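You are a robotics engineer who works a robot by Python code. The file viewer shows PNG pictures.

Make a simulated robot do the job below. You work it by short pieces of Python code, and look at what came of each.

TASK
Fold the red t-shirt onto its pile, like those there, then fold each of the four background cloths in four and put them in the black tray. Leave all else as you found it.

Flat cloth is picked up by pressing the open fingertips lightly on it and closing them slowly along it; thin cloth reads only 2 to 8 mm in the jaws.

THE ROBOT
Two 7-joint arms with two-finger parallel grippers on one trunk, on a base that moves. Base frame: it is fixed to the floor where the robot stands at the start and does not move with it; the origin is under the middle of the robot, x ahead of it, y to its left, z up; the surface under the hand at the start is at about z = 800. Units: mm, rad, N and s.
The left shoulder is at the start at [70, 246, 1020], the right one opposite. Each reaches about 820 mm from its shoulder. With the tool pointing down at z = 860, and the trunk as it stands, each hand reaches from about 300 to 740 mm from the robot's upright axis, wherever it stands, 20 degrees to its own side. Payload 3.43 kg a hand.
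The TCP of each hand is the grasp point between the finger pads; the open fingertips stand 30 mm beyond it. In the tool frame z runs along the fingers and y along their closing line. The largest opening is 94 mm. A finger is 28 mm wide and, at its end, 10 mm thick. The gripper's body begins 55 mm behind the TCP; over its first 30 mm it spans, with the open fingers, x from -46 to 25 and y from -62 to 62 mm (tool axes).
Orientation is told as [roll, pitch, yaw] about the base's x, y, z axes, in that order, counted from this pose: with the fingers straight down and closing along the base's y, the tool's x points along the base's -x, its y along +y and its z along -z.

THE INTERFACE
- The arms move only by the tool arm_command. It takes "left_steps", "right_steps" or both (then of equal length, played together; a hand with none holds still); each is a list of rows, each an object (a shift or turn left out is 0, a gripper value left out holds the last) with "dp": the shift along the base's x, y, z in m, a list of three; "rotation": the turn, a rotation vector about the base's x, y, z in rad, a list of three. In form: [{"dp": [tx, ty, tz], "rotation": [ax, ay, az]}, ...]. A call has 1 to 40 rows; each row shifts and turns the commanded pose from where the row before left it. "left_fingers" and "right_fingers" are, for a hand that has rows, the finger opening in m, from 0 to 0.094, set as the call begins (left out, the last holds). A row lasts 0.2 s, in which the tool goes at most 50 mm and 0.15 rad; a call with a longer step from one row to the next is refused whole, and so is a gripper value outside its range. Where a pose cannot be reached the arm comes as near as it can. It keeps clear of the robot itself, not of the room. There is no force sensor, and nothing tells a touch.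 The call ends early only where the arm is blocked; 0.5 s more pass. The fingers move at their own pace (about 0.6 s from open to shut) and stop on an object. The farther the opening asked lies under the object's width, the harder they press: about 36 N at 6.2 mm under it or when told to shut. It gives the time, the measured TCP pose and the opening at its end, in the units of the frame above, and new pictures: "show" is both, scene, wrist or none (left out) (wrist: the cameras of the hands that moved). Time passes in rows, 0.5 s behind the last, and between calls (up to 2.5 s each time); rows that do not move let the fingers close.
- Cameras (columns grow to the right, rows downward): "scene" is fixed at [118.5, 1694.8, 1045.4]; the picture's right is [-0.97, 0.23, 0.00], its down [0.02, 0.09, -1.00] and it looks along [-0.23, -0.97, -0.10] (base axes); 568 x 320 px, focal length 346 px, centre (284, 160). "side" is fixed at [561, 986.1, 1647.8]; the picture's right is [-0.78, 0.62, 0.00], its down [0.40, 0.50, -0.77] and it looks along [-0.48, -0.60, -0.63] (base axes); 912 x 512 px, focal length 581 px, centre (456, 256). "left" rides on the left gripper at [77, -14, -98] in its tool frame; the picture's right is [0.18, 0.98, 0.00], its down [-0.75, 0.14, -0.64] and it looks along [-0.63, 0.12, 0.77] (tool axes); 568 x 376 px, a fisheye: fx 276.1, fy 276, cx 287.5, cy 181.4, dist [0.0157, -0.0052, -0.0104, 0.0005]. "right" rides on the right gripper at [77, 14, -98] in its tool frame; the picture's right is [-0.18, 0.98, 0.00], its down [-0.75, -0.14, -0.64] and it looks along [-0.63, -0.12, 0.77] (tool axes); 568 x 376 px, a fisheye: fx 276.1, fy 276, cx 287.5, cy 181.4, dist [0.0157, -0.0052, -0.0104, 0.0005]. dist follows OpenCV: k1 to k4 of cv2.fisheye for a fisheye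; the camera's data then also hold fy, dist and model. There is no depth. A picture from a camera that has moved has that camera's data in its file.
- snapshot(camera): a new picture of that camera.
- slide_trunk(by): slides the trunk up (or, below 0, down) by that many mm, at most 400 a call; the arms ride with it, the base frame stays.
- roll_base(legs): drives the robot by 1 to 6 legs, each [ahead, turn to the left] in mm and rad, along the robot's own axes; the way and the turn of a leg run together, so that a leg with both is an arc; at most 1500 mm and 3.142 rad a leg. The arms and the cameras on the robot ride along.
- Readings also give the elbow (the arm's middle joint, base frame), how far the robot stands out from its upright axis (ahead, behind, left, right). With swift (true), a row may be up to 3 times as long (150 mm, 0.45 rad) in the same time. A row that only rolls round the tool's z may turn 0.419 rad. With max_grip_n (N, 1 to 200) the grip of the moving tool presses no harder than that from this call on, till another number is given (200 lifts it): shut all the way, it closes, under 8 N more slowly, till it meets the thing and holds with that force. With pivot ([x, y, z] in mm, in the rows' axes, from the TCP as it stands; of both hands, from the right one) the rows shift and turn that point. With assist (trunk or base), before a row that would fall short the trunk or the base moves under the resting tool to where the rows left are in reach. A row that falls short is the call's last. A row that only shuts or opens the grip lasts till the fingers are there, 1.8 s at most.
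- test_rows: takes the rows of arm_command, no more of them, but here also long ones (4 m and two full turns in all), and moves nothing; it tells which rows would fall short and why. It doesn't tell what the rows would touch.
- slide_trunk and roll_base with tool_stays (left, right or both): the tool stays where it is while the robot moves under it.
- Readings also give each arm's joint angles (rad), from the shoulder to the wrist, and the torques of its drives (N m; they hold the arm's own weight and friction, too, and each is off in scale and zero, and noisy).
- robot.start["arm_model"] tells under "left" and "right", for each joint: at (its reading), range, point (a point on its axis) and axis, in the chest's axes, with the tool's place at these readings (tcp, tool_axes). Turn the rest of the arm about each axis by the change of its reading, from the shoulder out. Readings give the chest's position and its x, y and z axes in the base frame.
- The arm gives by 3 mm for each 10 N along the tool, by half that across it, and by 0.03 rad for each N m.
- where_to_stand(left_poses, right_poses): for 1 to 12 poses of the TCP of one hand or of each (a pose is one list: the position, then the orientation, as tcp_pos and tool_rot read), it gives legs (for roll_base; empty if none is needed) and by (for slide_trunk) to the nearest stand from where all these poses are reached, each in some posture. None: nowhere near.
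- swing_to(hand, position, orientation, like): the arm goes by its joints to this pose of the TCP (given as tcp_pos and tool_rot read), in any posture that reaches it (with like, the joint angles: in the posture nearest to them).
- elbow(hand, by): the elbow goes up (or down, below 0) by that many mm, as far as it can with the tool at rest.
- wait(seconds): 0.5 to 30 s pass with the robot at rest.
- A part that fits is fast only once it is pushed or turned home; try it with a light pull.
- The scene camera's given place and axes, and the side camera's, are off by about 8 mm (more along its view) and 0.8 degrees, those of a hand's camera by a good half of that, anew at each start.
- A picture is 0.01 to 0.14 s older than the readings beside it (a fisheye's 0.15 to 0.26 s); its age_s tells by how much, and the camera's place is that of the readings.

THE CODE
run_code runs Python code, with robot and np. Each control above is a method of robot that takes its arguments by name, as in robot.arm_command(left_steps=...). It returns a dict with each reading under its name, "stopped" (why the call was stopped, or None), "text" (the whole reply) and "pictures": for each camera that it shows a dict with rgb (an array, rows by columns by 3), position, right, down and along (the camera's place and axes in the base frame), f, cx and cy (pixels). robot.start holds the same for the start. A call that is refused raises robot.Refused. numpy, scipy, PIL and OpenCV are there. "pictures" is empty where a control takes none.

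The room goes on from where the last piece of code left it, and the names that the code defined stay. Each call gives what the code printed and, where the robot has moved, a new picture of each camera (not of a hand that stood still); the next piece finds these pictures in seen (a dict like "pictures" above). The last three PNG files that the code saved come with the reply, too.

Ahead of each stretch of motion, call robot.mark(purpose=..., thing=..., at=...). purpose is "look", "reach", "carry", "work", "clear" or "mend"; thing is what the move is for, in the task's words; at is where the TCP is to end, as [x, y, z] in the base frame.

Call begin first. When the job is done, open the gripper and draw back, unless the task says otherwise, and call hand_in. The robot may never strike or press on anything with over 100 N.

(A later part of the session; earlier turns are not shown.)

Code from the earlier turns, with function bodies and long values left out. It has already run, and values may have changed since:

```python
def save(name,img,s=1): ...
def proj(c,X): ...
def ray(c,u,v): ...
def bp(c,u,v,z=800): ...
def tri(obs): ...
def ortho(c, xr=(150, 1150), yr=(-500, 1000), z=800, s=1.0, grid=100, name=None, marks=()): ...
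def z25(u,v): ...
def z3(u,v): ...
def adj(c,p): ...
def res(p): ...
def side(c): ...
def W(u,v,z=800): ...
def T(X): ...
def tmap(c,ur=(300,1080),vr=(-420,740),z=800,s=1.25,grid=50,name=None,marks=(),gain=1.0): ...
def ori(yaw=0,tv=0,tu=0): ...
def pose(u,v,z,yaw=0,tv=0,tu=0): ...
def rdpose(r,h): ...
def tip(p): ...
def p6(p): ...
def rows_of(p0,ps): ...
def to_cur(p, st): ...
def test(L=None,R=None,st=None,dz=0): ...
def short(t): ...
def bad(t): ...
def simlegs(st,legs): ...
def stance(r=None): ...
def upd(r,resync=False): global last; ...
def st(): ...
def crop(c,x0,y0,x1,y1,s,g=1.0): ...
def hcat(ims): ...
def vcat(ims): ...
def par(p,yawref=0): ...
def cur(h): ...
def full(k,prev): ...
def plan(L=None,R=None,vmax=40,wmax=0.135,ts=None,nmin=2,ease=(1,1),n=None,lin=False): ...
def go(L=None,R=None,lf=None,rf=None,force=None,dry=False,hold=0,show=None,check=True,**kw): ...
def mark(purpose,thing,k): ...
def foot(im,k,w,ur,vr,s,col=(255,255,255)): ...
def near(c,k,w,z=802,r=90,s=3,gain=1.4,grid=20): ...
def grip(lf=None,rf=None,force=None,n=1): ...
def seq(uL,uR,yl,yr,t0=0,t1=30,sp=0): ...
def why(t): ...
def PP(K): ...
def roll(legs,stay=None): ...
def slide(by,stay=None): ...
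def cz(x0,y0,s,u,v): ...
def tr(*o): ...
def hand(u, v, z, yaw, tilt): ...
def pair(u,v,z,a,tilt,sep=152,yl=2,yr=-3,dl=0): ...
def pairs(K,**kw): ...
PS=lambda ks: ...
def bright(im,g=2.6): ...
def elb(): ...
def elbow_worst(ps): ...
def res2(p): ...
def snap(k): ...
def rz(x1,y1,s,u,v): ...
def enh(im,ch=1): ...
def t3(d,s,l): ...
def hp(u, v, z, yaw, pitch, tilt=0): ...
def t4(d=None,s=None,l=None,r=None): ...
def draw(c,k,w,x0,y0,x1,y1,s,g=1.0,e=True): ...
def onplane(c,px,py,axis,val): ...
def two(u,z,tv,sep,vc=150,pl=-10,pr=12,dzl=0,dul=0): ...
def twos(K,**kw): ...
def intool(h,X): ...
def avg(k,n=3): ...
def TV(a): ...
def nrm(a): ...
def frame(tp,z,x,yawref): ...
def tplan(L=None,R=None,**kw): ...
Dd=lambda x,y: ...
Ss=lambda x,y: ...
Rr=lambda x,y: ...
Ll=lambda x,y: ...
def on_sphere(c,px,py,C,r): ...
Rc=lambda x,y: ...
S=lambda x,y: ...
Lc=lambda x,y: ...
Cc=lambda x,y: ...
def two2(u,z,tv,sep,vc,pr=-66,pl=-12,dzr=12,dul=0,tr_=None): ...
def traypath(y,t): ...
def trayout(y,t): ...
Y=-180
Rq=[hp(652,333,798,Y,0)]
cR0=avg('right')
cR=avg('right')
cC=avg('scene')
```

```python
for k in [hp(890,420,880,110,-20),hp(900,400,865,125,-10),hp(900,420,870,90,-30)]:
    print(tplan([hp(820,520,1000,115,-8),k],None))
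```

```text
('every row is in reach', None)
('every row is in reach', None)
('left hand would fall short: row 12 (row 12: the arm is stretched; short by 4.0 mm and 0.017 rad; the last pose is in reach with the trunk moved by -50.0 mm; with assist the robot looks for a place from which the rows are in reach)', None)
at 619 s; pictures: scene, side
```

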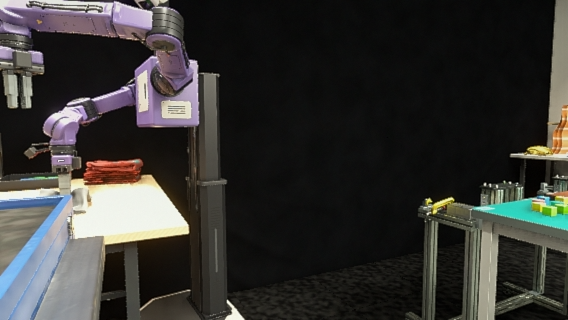

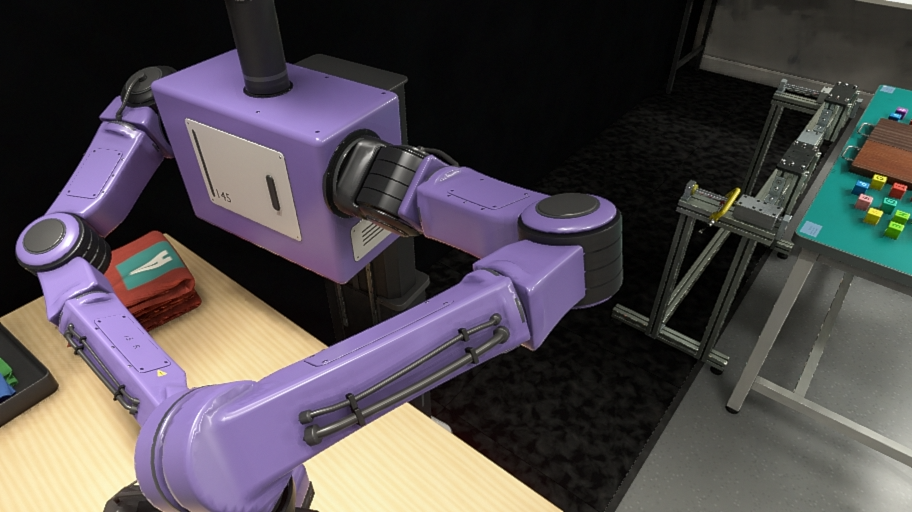

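```python
def axes(yaw,pitch):
    y=np.radians(yaw); p=np.radians(pitch)
    f=np.array([np.cos(y),np.sin(y),0]); 
    z=f*np.sin(p)+np.array([0,0,-1])*np.cos(p)
    x=-f*np.cos(p)+np.array([0,0,-1])*np.sin(p)
    return x,np.cross(z,x),z
def vcam(u,v,zz,yaw,pitch,X,side=-1):
    x,y,z=axes(yaw,pitch); Rm=np.array([x,y,z]).T
    tcp=np.array([u,v,zz])-30*z
    C=tcp+Rm@np.array([77,14*side,-98])
    al=Rm@np.array([-0.63,-0.12*side,0.77]); rt=Rm@np.array([-0.18*side,0.98,0]); dn=Rm@np.array([-0.75,-0.14*side,-0.64])
    d=np.array(X)-C; a,b,c=d@rt,d@dn,d@al
    th=np.arctan2(np.hypot(a,b),c); r=276*th
    return np.round(C),np.round([287.5+r*a/np.hypot(a,b),181.4+r*b/np.hypot(a,b)])
for k in [(890,400,835,105,-15),(890,400,835,120,-10),(900,390,830,125,0),(880,390,830,140,0),(870,380,825,150,10)]:
    print(k,vcam(*k,(722,330,825)),tplan([hp(820,520,1000,115,-8),hp(*k)],None)[0][:40])
```

```text
(890, 400, 835, 105, -15) (array([914., 364., 979.]), array([512., 153.])) every row is in reach
(890, 400, 835, 120, -10) (array([929., 361., 974.]), array([490., 202.])) every row is in reach
(900, 390, 830, 125, 0) (array([956., 335., 958.]), array([473., 225.])) every row is in reach
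(880, 390, 830, 140, 0) (array([948., 351., 958.]), array([431., 245.])) every row is in reach
(870, 380, 825, 150, 10) (array([962., 343., 938.]), array([391., 245.])) every row is in reach
at 619 s; pictures: scene, side
```

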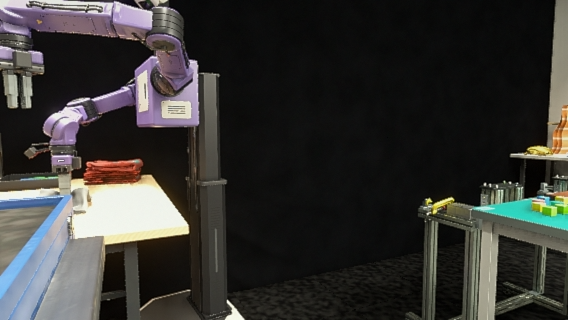

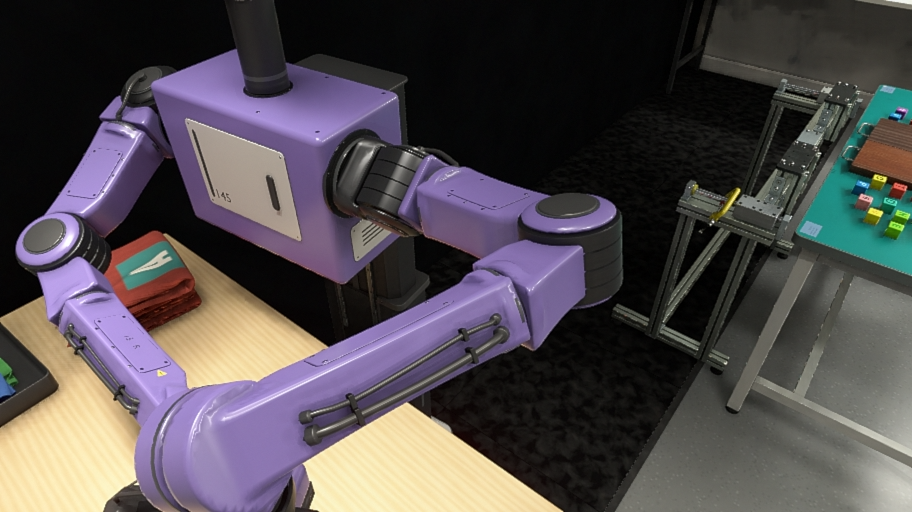

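```python
L=[hp(820,520,1000,118,-6),hp(890,398,838,118,-10)]
mark('look','under layer of the grey cloth',L[-1])
go(L,None)
st()
cL=avg('left',5)
im=crop(cL,420,100,568,290,6,1.8)
import cv2
save('a.png',cv2.rotate(np.array(im),cv2.ROTATE_90_COUNTERCLOCKWISE))
```

```text
left tip [890.5 398.3 840.9] cmd [890. 398. 838.] rot err 0.002 grip 15.8 q [ 1.48  0.4   1.11  0.89  1.65  1.19 -1.14]
right tip [651.7 336.1 836.5] cmd [653. 333. 835.] rot err 0.007 grip 3.9 q [ 1.21 -0.18  1.44  1.2   0.76  1.66  1.06]
stance [271.52 131.35   0.12] chest z 1228.8 stopped None t 621.8
at 622 s; pictures: scene, left, side, a.png
```

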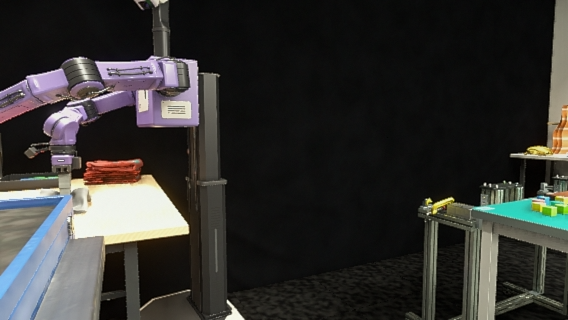

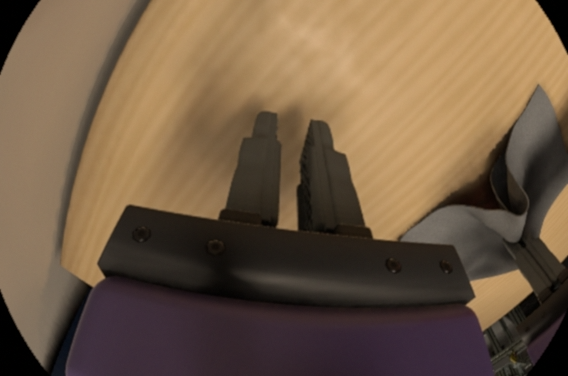

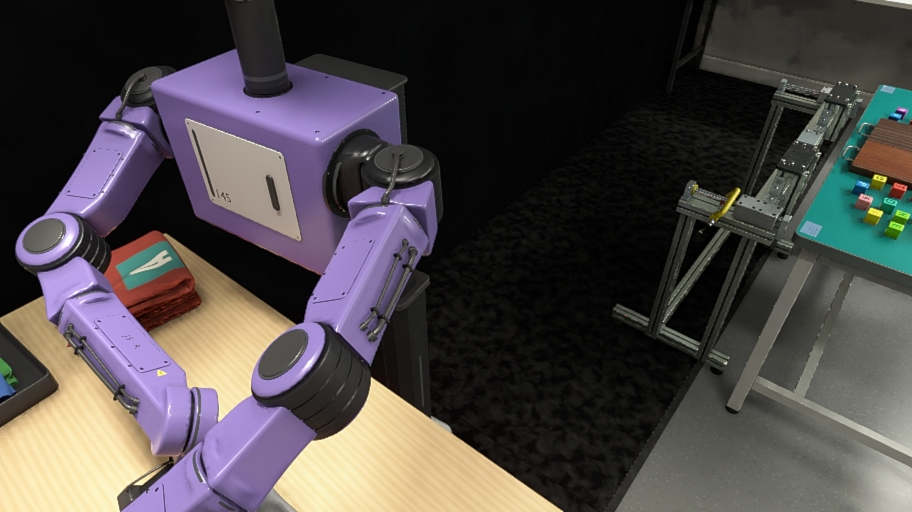

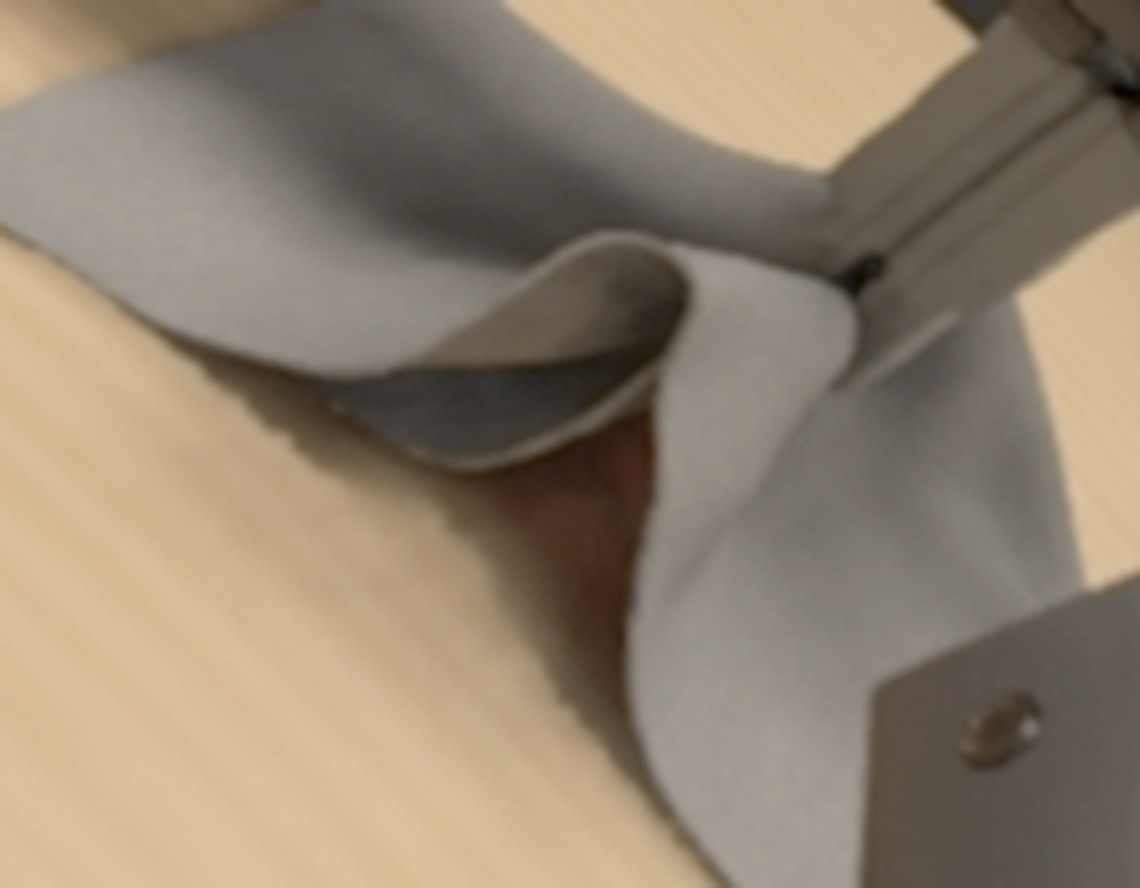

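```python
mark('work','grey cloth (second fold)',hp(655,332,876,Y,0))
go(None,[hp(655,332,876,Y,0)],vmax=16,hold=1)
st()
cL=avg('left',5); cR=avg('right'); cC=avg('scene')
M=cv2.getRotationMatrix2D((500,200),140,4.5); M[0,2]+=450-500; M[1,2]+=400-200
im=cv2.warpAffine(np.clip(cL['rgb']*1.8,0,255).astype(np.uint8),M,(900,800),flags=cv2.INTER_CUBIC)
save('a.png',im)
save('b.png',hcat([tmap(cR,ur=(560,760),vr=(160,510),z=804,s=2.4,grid=20),crop(cC,45,160,115,220,8,0.8)]))
```

```text
left tip [890.2 398.4 840.8] cmd [890. 398. 838.] rot err 0.002 grip 15.8 q [ 1.48  0.4   1.11  0.89  1.65  1.19 -1.14]
right tip [655.9 334.8 877.9] cmd [655. 332. 876.] rot err 0.008 grip 3.9 q [ 1.3  -0.16  1.47  1.27  0.79  1.73  1.05]
stance [271.52 131.35   0.12] chest z 1228.8 stopped None t 622.8
at 623 s; pictures: scene, right, side, a.png, b.png
```

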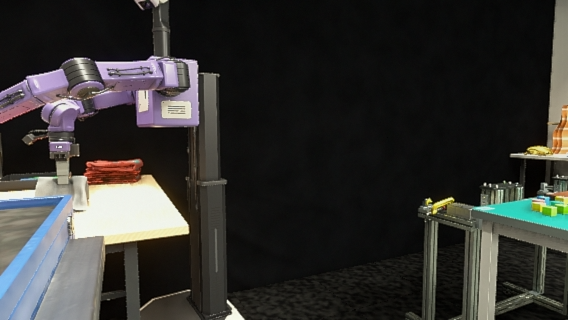

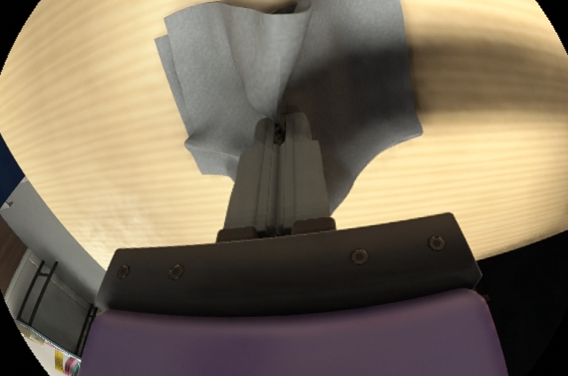

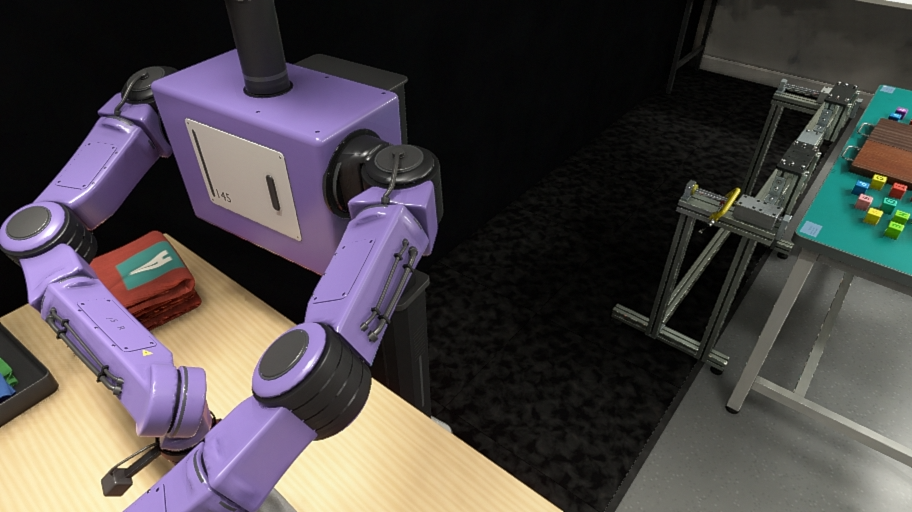

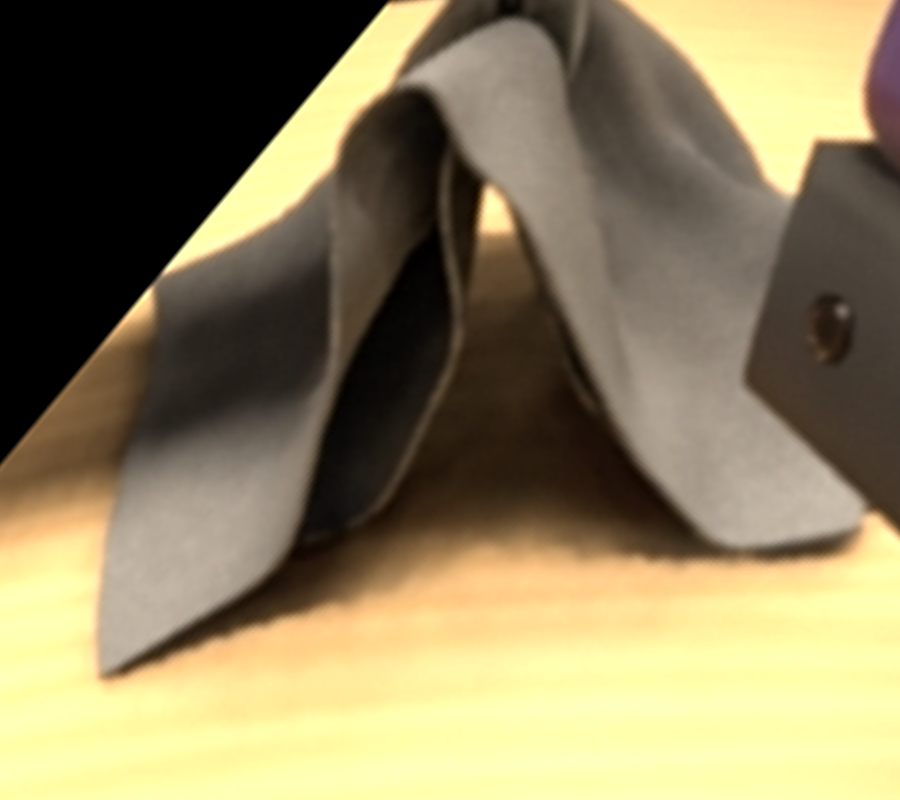

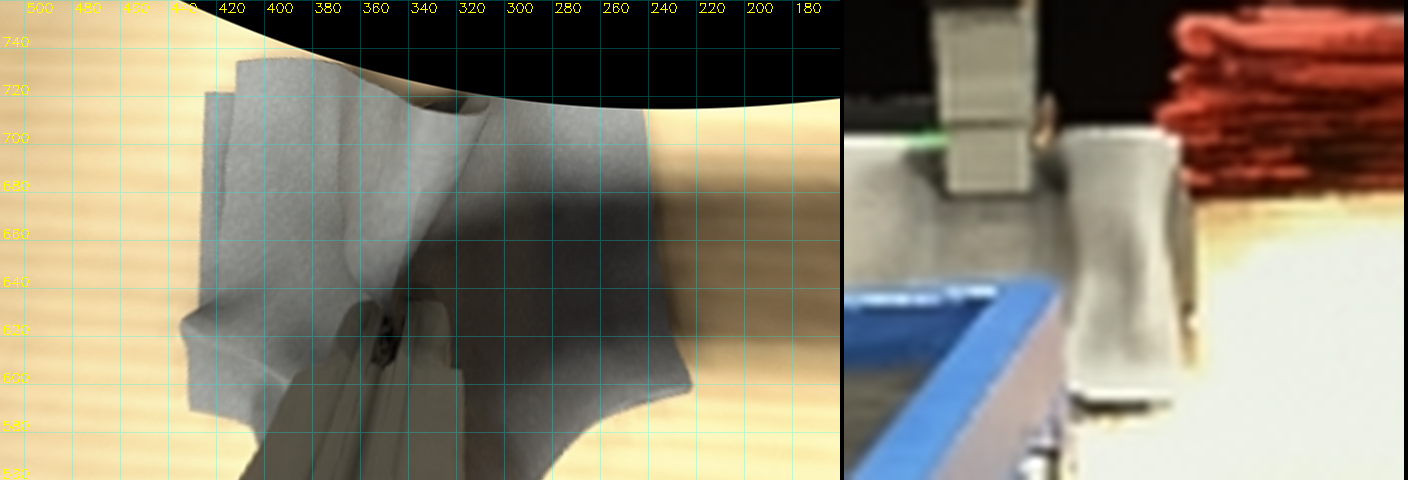

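```python
R=[hp(658,328,935,Y,0),hp(685,280,966,Y,0),hp(770,110,968,Y,0)]
L=[hp(860,470,930,110,-8),hp(800,560,1080,80,0)]
t=tplan(L,R); print(t)
mark('carry','grey cloth (folded in four)',hp(834,-288,847,Y,0))
go(L,R,vmax=26,hold=2)
st()
cR=avg('right'); cC=avg('scene',5); cS=avg('side')
save('a.png',hcat([crop(cC,0,130,75,205,10,0.9),crop(cR,160,0,420,250,3,1.4)]))
```

```text
('every row is in reach', -199)
left tip [ 798.9  561.7 1084.1] cmd [ 800.  560. 1080.] rot err 0.002 grip 15.8 q [ 2.16  0.85  0.89  1.35  1.44  1.76 -2.07]
right tip [769.3 112.1 969.7] cmd [770. 110. 968.] rot err 0.008 grip 3.9 q [1.5  0.56 1.55 1.71 0.92 1.83 0.7 ]
stance [271.52 131.35   0.12] chest z 1229.1 stopped None t 626.7
at 627 s; pictures: scene, right, left, side, a.png
```

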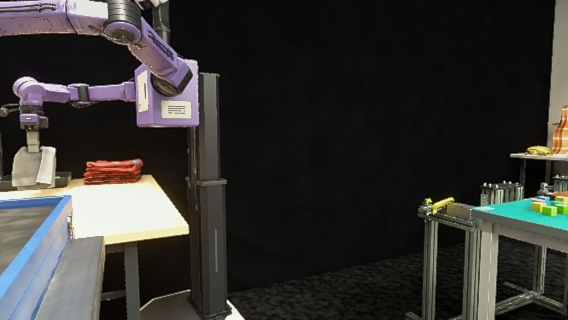

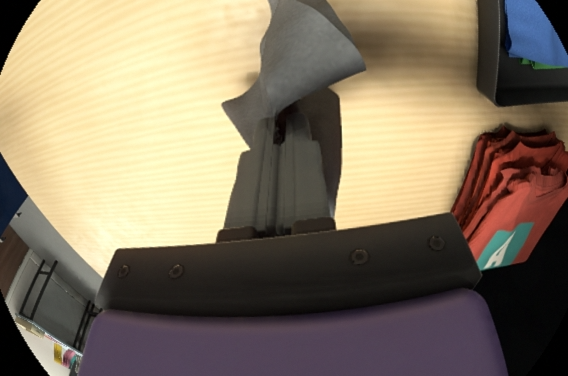

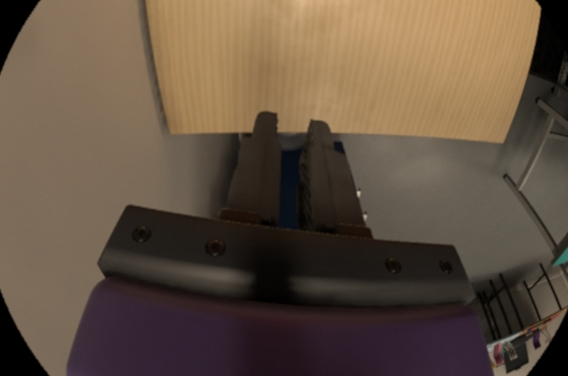

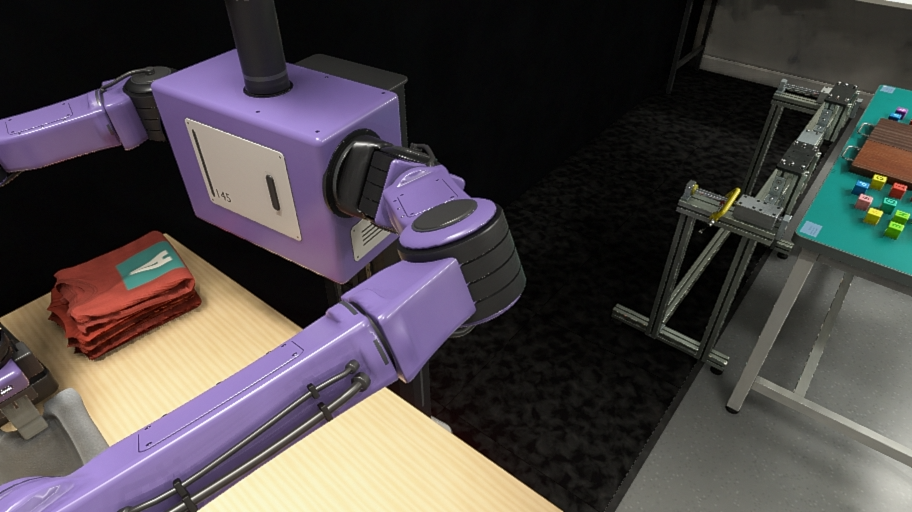

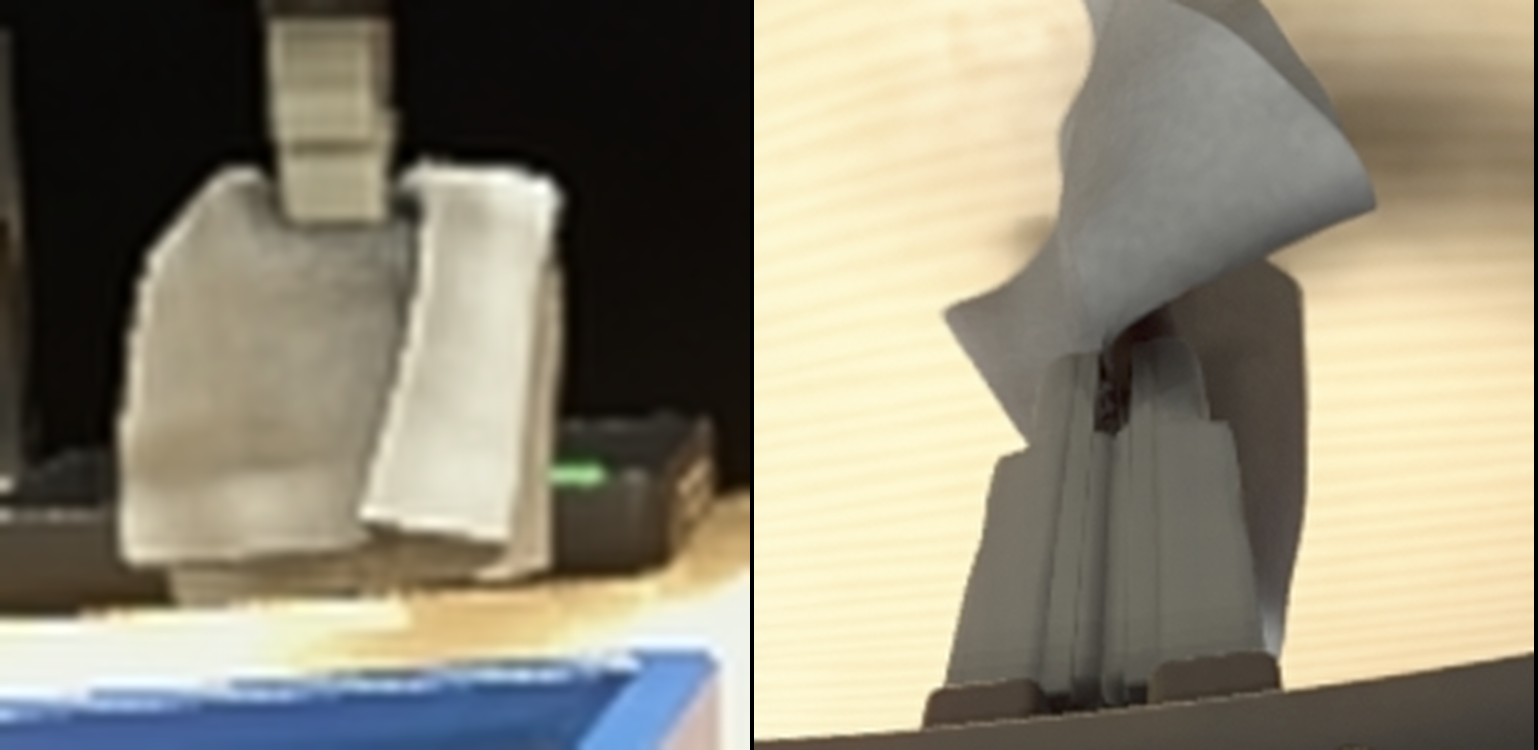

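```python
Rt=[hp(818,20,964,Y,0),hp(830,-60,945,Y,0),hp(830,-130,922,Y,0),hp(830,-205,900,Y,0),hp(830,-252,882,Y,0,-4),hp(830,-279,862,Y,0,-11),hp(830,-288,847,Y,0,-18)]
Ro=[hp(830,-298,856,Y,0,-14),hp(830,-310,880,Y,0,-7),hp(826,-290,922,Y,0,0),hp(805,-200,975,Y,0,6)]
t=tplan(None,Rt+Ro); print(t)
if t[0].startswith('every') and t[1]>-366:
    go(None,Rt,vmax=28,hold=1)
st(); elb()
cR=avg('right'); cC=avg('scene',5); cS=avg('side')
save('a.png',hcat([crop(cC,0,140,90,205,10,1.3),tmap(cR,ur=(680,970),vr=(-380,-80),z=835,s=2.24,grid=20,gain=1.4)]))
```

```text
('every row is in reach', -360)
left tip [ 798.9  561.2 1084.1] cmd [ 800.  560. 1080.] rot err 0.002 grip 15.8 q [ 2.16  0.85  0.89  1.35  1.44  1.76 -2.07]
right tip [ 827.7 -286.5  850.2] cmd [ 830. -288.  847.] rot err 0.003 grip 3.9 q [ 1.24  1.23  1.51  1.19  1.56  1.39 -0.44]
stance [271.52 131.35   0.12] chest z 1228.7 stopped None t 631.7
elbows [ 466.  608. 1324.] [ 517. -350. 1184.]
at 632 s; pictures: scene, right, side, a.png
```

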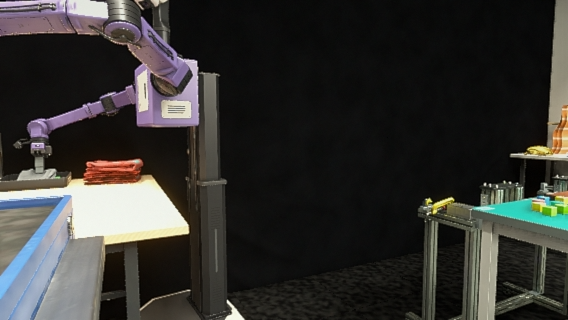

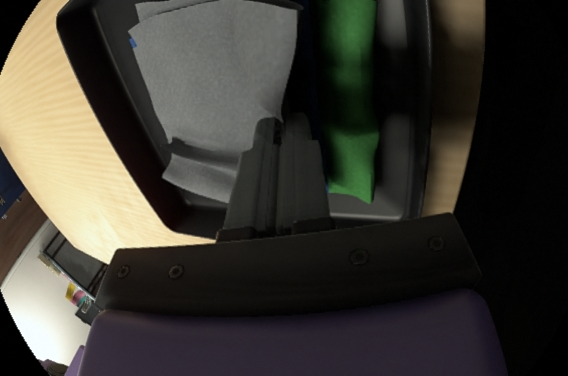

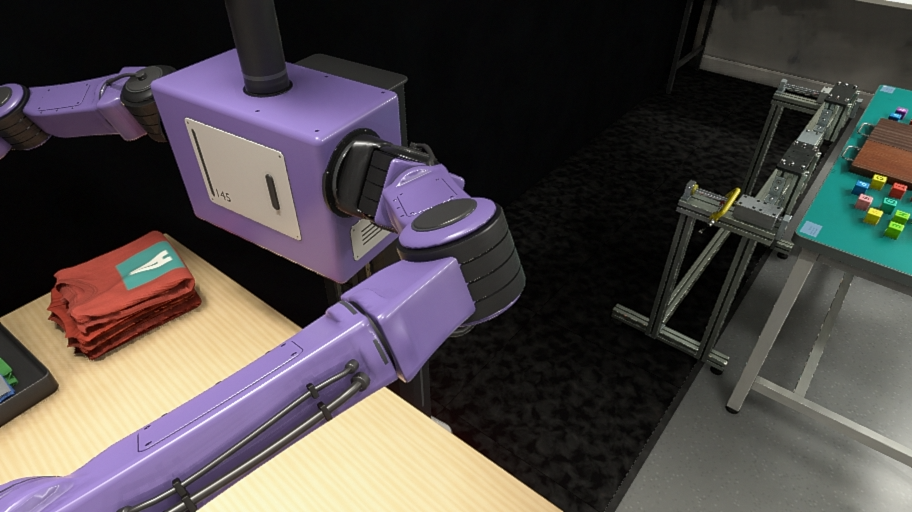

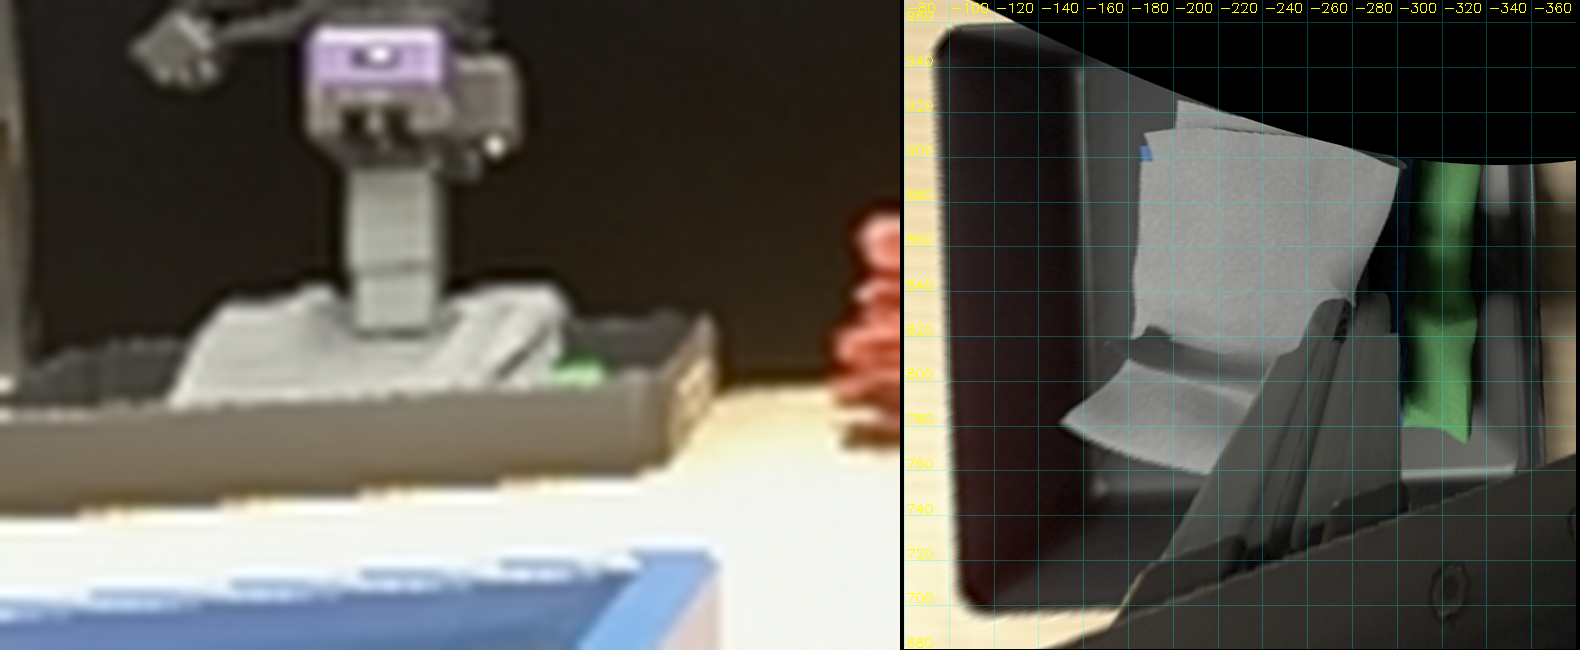

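```python
R=[hp(830,-297,833,Y,0,-19)]
Ro=[hp(830,-307,842,Y,0,-15),hp(830,-316,868,Y,0,-7),hp(826,-292,915,Y,0,0),hp(800,-200,975,Y,0,6)]
t=tplan(None,R+Ro); print(t)
if t[0].startswith('every') and t[1]>-366:
    go(None,R,vmax=14)
    grip(None,20)
    mark('clear','grey cloth',Ro[-1])
    go(None,Ro,vmax=26,hold=1)
st(); elb()
cR=avg('right'); cC=avg('scene',5); cS=avg('side')
save('a.png',hcat([crop(cC,0,140,90,205,10,1.3),tmap(cR,ur=(680,970),vr=(-380,-80),z=825,s=2.24,grid=20,gain=1.3)]))
```

```text
('every row is in reach', -360)
left tip [ 798.8  561.2 1084.5] cmd [ 800.  560. 1080.] rot err 0.002 grip 15.8 q [ 2.16  0.85  0.89  1.35  1.44  1.76 -2.07]
right tip [ 798.3 -199.3  975.7] cmd [ 800. -200.  975.] rot err 0.005 grip 19.8 q [1.6  1.26 1.45 1.8  0.88 1.87 0.07]
stance [271.52 131.35   0.12] chest z 1226.4 stopped None t 636.0
elbows [ 467.  608. 1325.] [ 518. -355. 1224.]
at 636 s; pictures: scene, right, side, a.png
```

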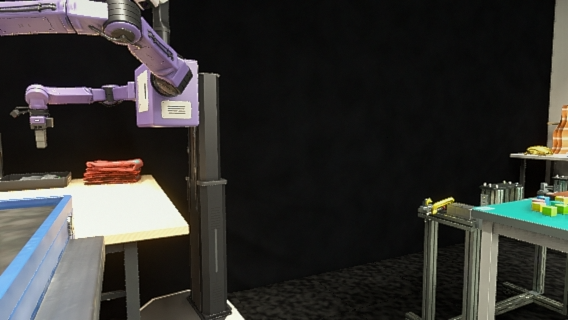

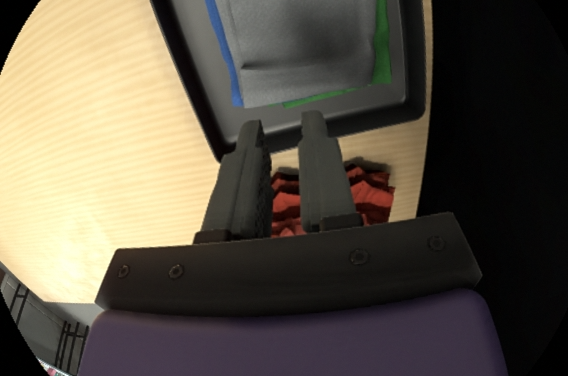

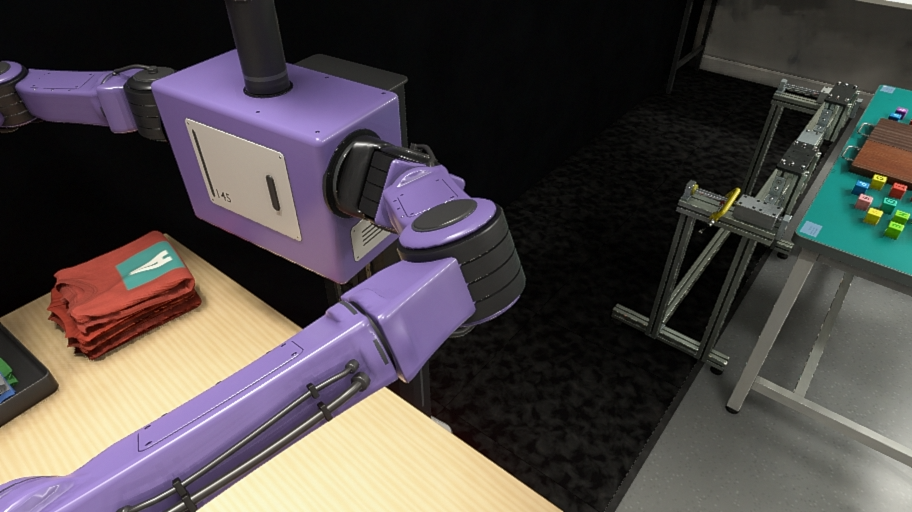

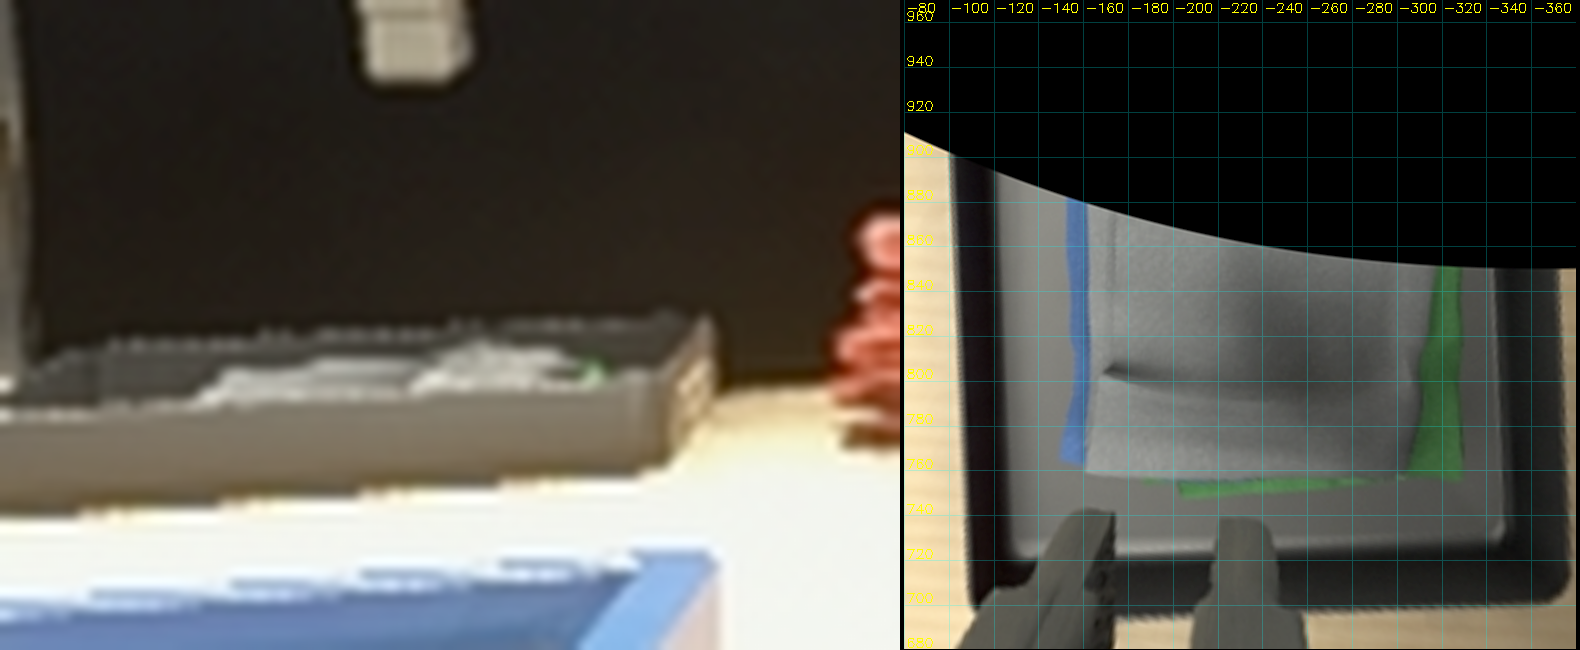

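```python
P=robot.start['pictures']; print(P.keys())
for k in P: print(k,P[k]['rgb'].shape,np.round(P[k]['position']))
def up(im,s,g=1.0): return cv2.resize(np.clip(im*g,0,255).astype(np.uint8),None,fx=s,fy=s,interpolation=cv2.INTER_CUBIC)
save('a.png',up(P['scene']['rgb'],3))
save('b.png',up(P['side']['rgb'],1.8))
if 'left' in P: save('c.png',hcat([up(P['left']['rgb'],1.6,1.4),up(P['right']['rgb'],1.6)]))
```

```text
dict_keys(['scene', 'right', 'left', 'side'])
scene (320, 568, 3) [ 118. 1695. 1045.]
right (376, 568, 3) [ 279.   37. 1096.]
left (376, 568, 3) [ 324.  414. 1122.]
side (512, 912, 3) [ 561.  986. 1648.]
at 636 s; pictures: a.png, b.png, c.png
```

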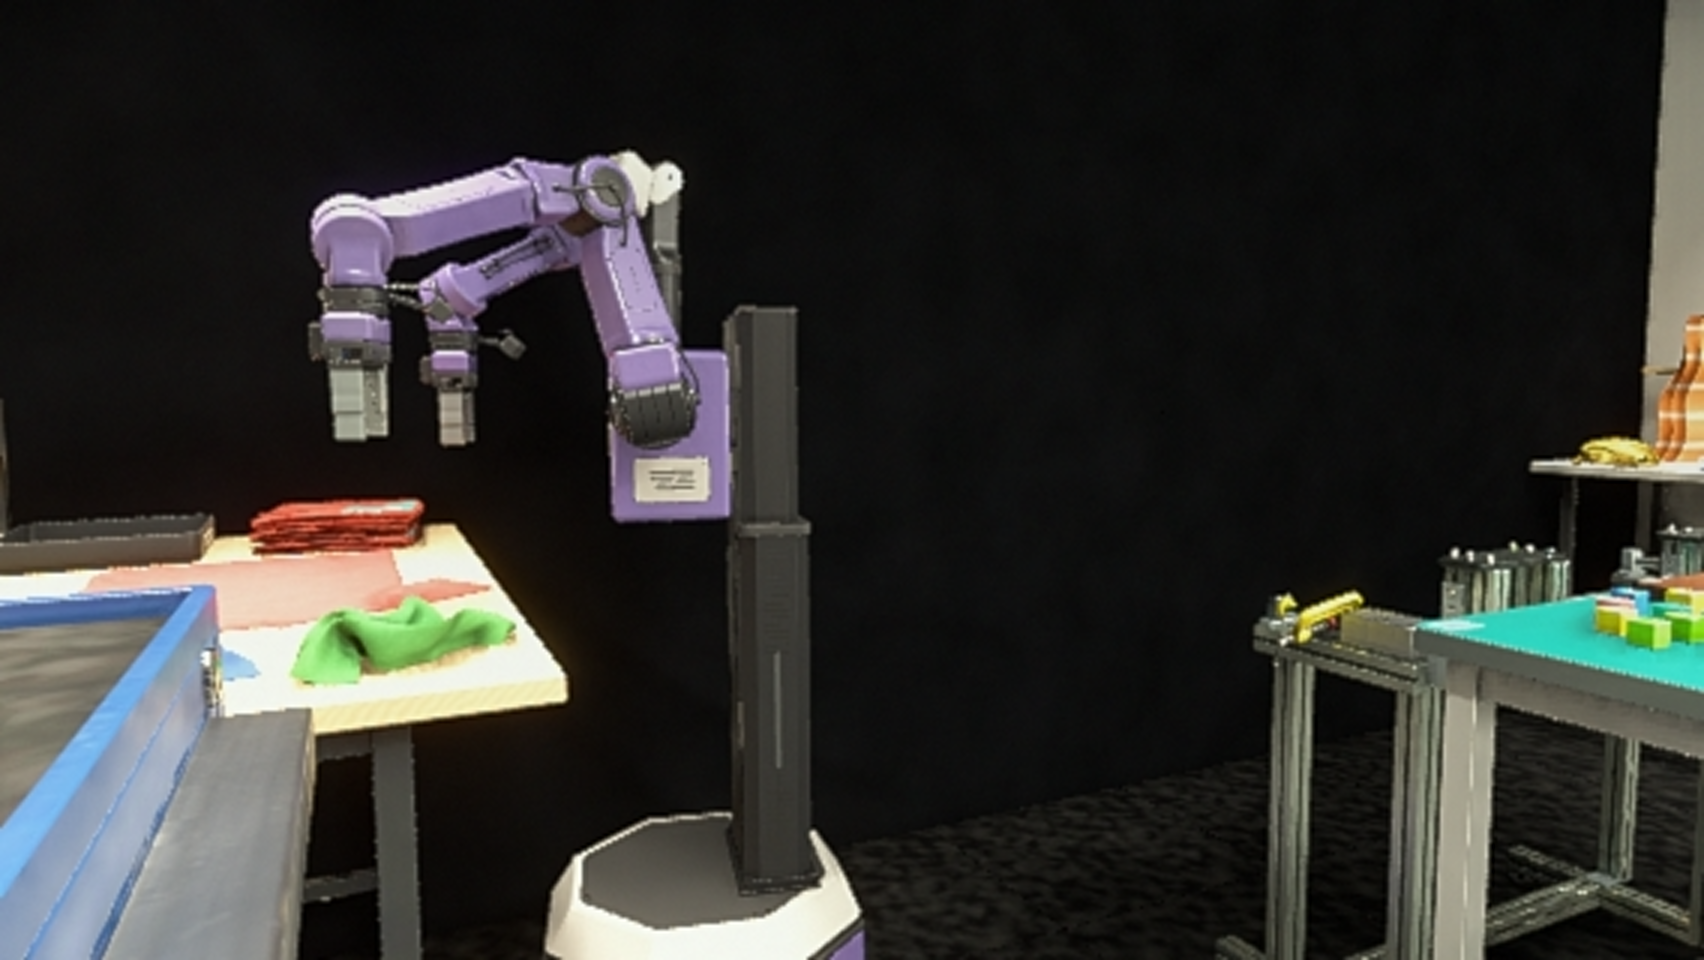

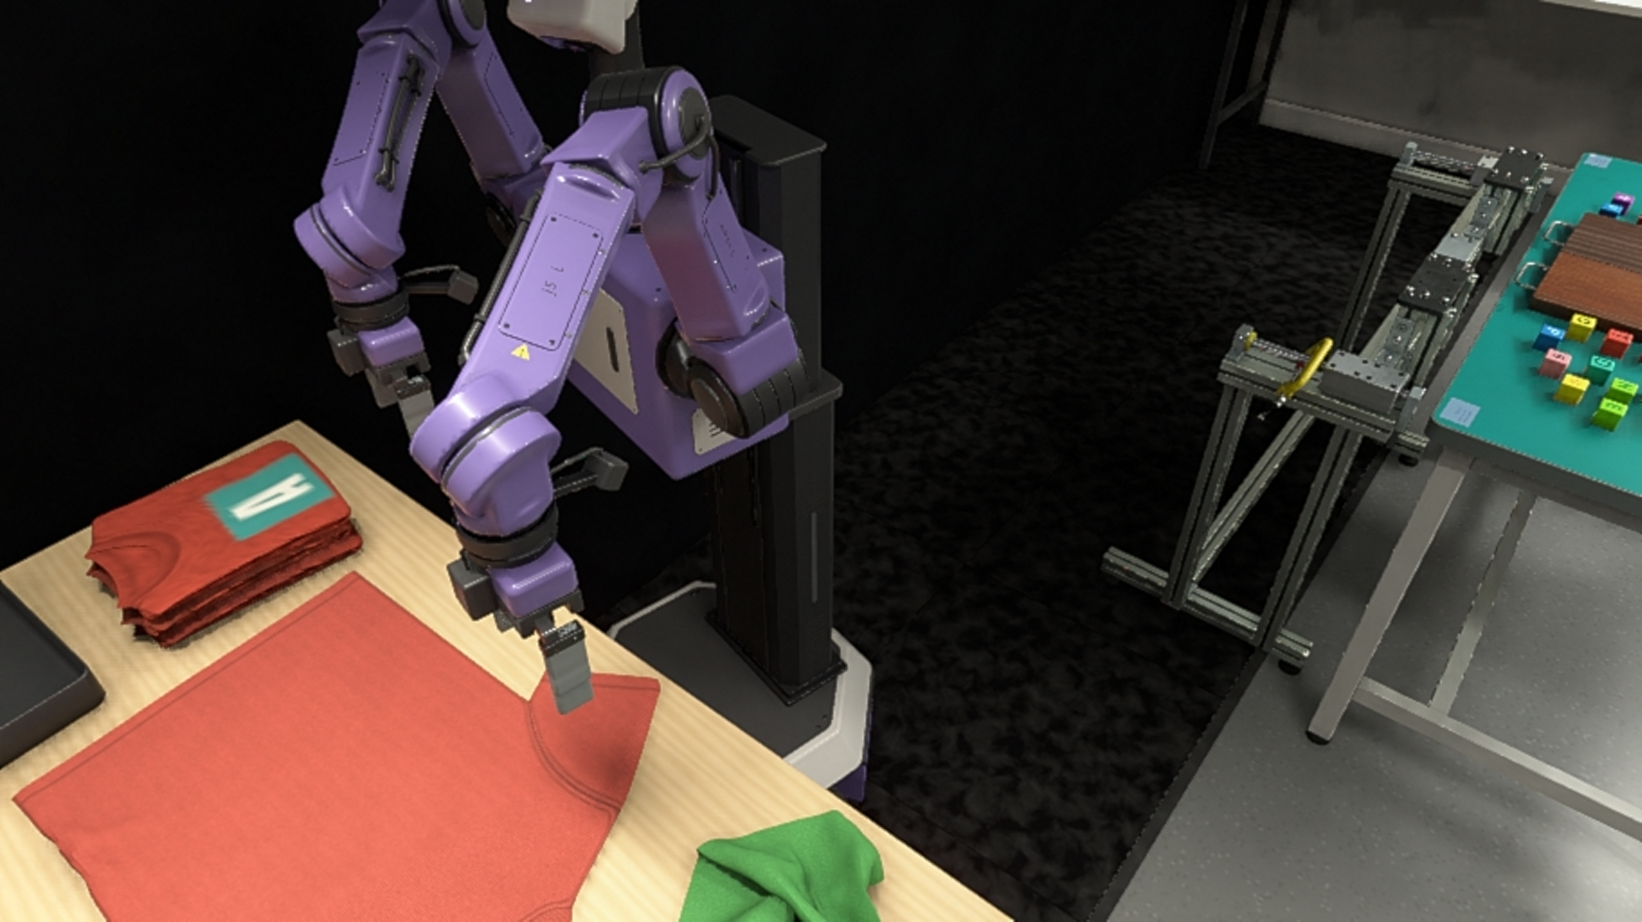

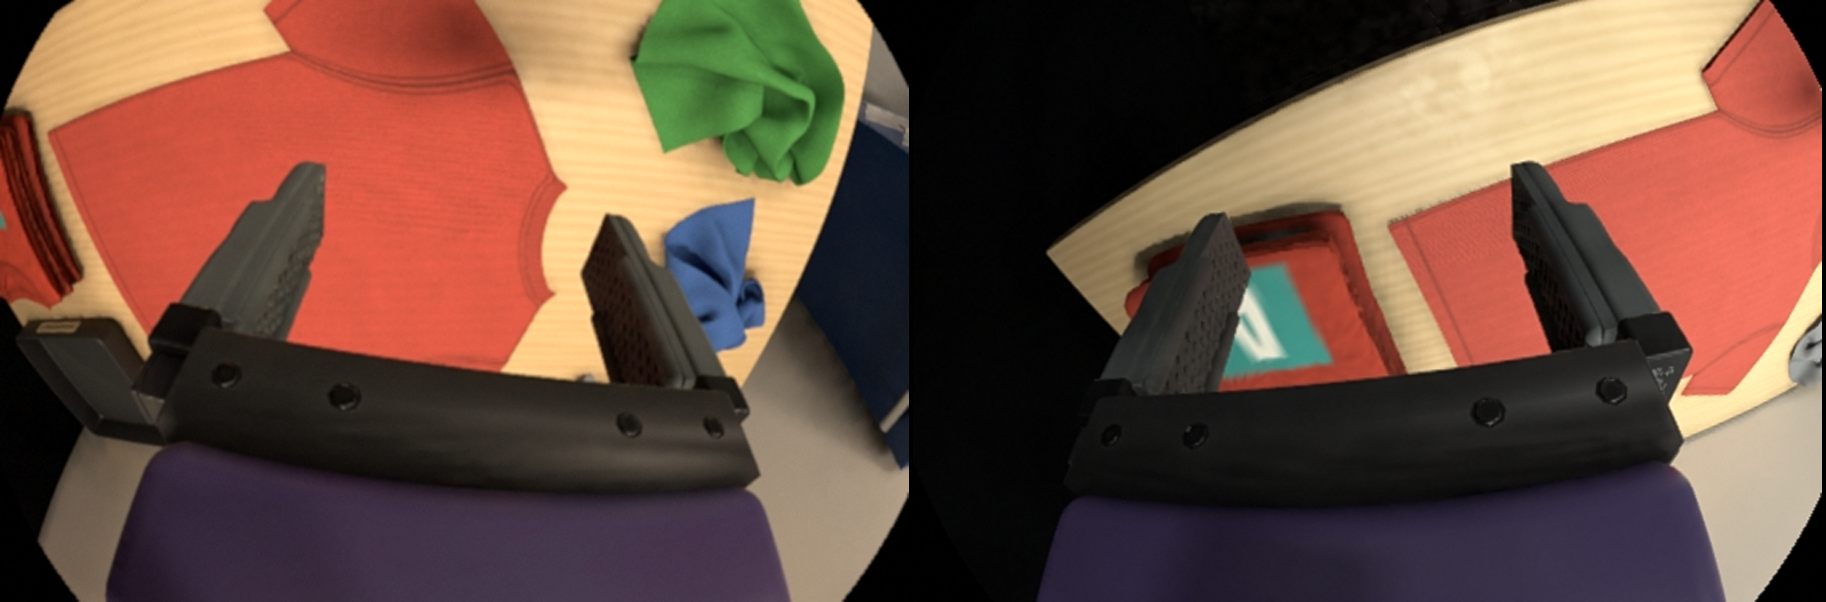

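```python
cL=avg('left'); cC=avg('scene')
for z in (850,900,950):
    print(z,[np.round(onplane(cC,*p,2,z)) for p in [(71.5,196),(0,200),(0,290)]])
for k in [(760,800,1150,90,30),(760,850,1150,90,45),(740,880,1130,90,40),(760,900,1120,90,35)]:
    print(k,[vcam(*k,X) for X in [(800,1100,900),(800,1300,900)]],tplan([hp(*k)],None)[0][:60])
```

```text
850 [array([623., 430., 850.]), array([798., 407., 850.]), array([ 630., 1097.,  850.])]
900 [array([590., 734., 900.]), array([720., 716., 900.]), array([ 595., 1230.,  900.])]
950 [array([ 556., 1038.,  950.]), array([ 641., 1026.,  950.]), array([ 560., 1363.,  950.])]
(760, 800, 1150, 90, 30) [(array([ 774.,  669., 1222.]), array([254.,  97.])), (array([ 774.,  669., 1222.]), array([250., 144.]))] every row is in reach
(760, 850, 1150, 90, 45) [(array([ 774.,  705., 1186.]), array([264.,  30.])), (array([ 774.,  705., 1186.]), array([260.,  79.]))] every row is in reach
(740, 880, 1130, 90, 40) [(array([ 754.,  739., 1179.]), array([248.,  44.])), (array([ 754.,  739., 1179.]), array([247.,  98.]))] every row is in reach
(760, 900, 1120, 90, 35) [(array([ 774.,  764., 1181.]), array([258.,  59.])), (array([ 774.,  764., 1181.]), array([253., 118.]))] every row is in reach
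at 636 s; pictures: scene, side
```

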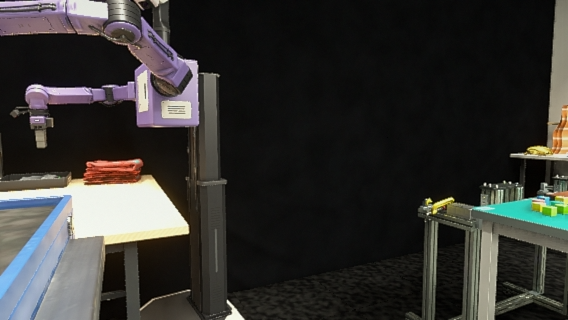

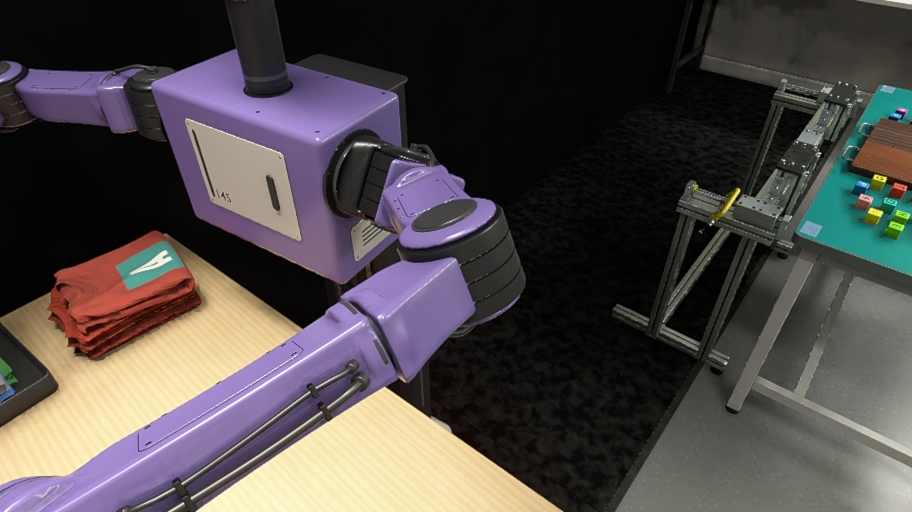

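```python
k=(730,1000,1260,85,48)
print([vcam(*k,X) for X in [(800,1200,955),(800,1450,955),(800,1650,955)]])
L=[hp(775,790,1200,84,22),hp(*k)]
t=tplan(L,None); print(t)
if t[0].startswith('every'):
    mark('look','fourth background cloth',L[-1])
    go(L,None,lf=60)
st()
cL=avg('left',5); cL1=cL
save('a.png',cv2.rotate(np.array(crop(cL,130,0,450,200,4,1.3)),cv2.ROTATE_180))
```

```text
[(array([ 731.,  853., 1288.]), array([266., -20.])), (array([ 731.,  853., 1288.]), array([269.,  50.])), (array([ 731.,  853., 1288.]), array([271.,  81.]))]
('left hand would fall short: row 13, 14 (row 13: the arm is stretched; short by 20.0 mm and 0.052 rad; no clear posture reaches the last pose from here; it does with the base 100.0 mm ahead and 0.0 to the left; it does with the tool turned by [0.524, 0.07, 0.0] rad about the base axes; with assist the robot looks for a place from', None)
left tip [ 798.8  561.2 1084.5] cmd [ 800.  560. 1080.] rot err 0.002 grip 15.8 q [ 2.16  0.85  0.89  1.35  1.44  1.76 -2.07]
right tip [ 798.3 -199.3  975.7] cmd [ 800. -200.  975.] rot err 0.005 grip 19.8 q [1.6  1.26 1.45 1.8  0.88 1.87 0.07]
stance [271.52 131.35   0.12] chest z 1226.4 stopped None t 636.0
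at 636 s; pictures: scene, side, a.png
```

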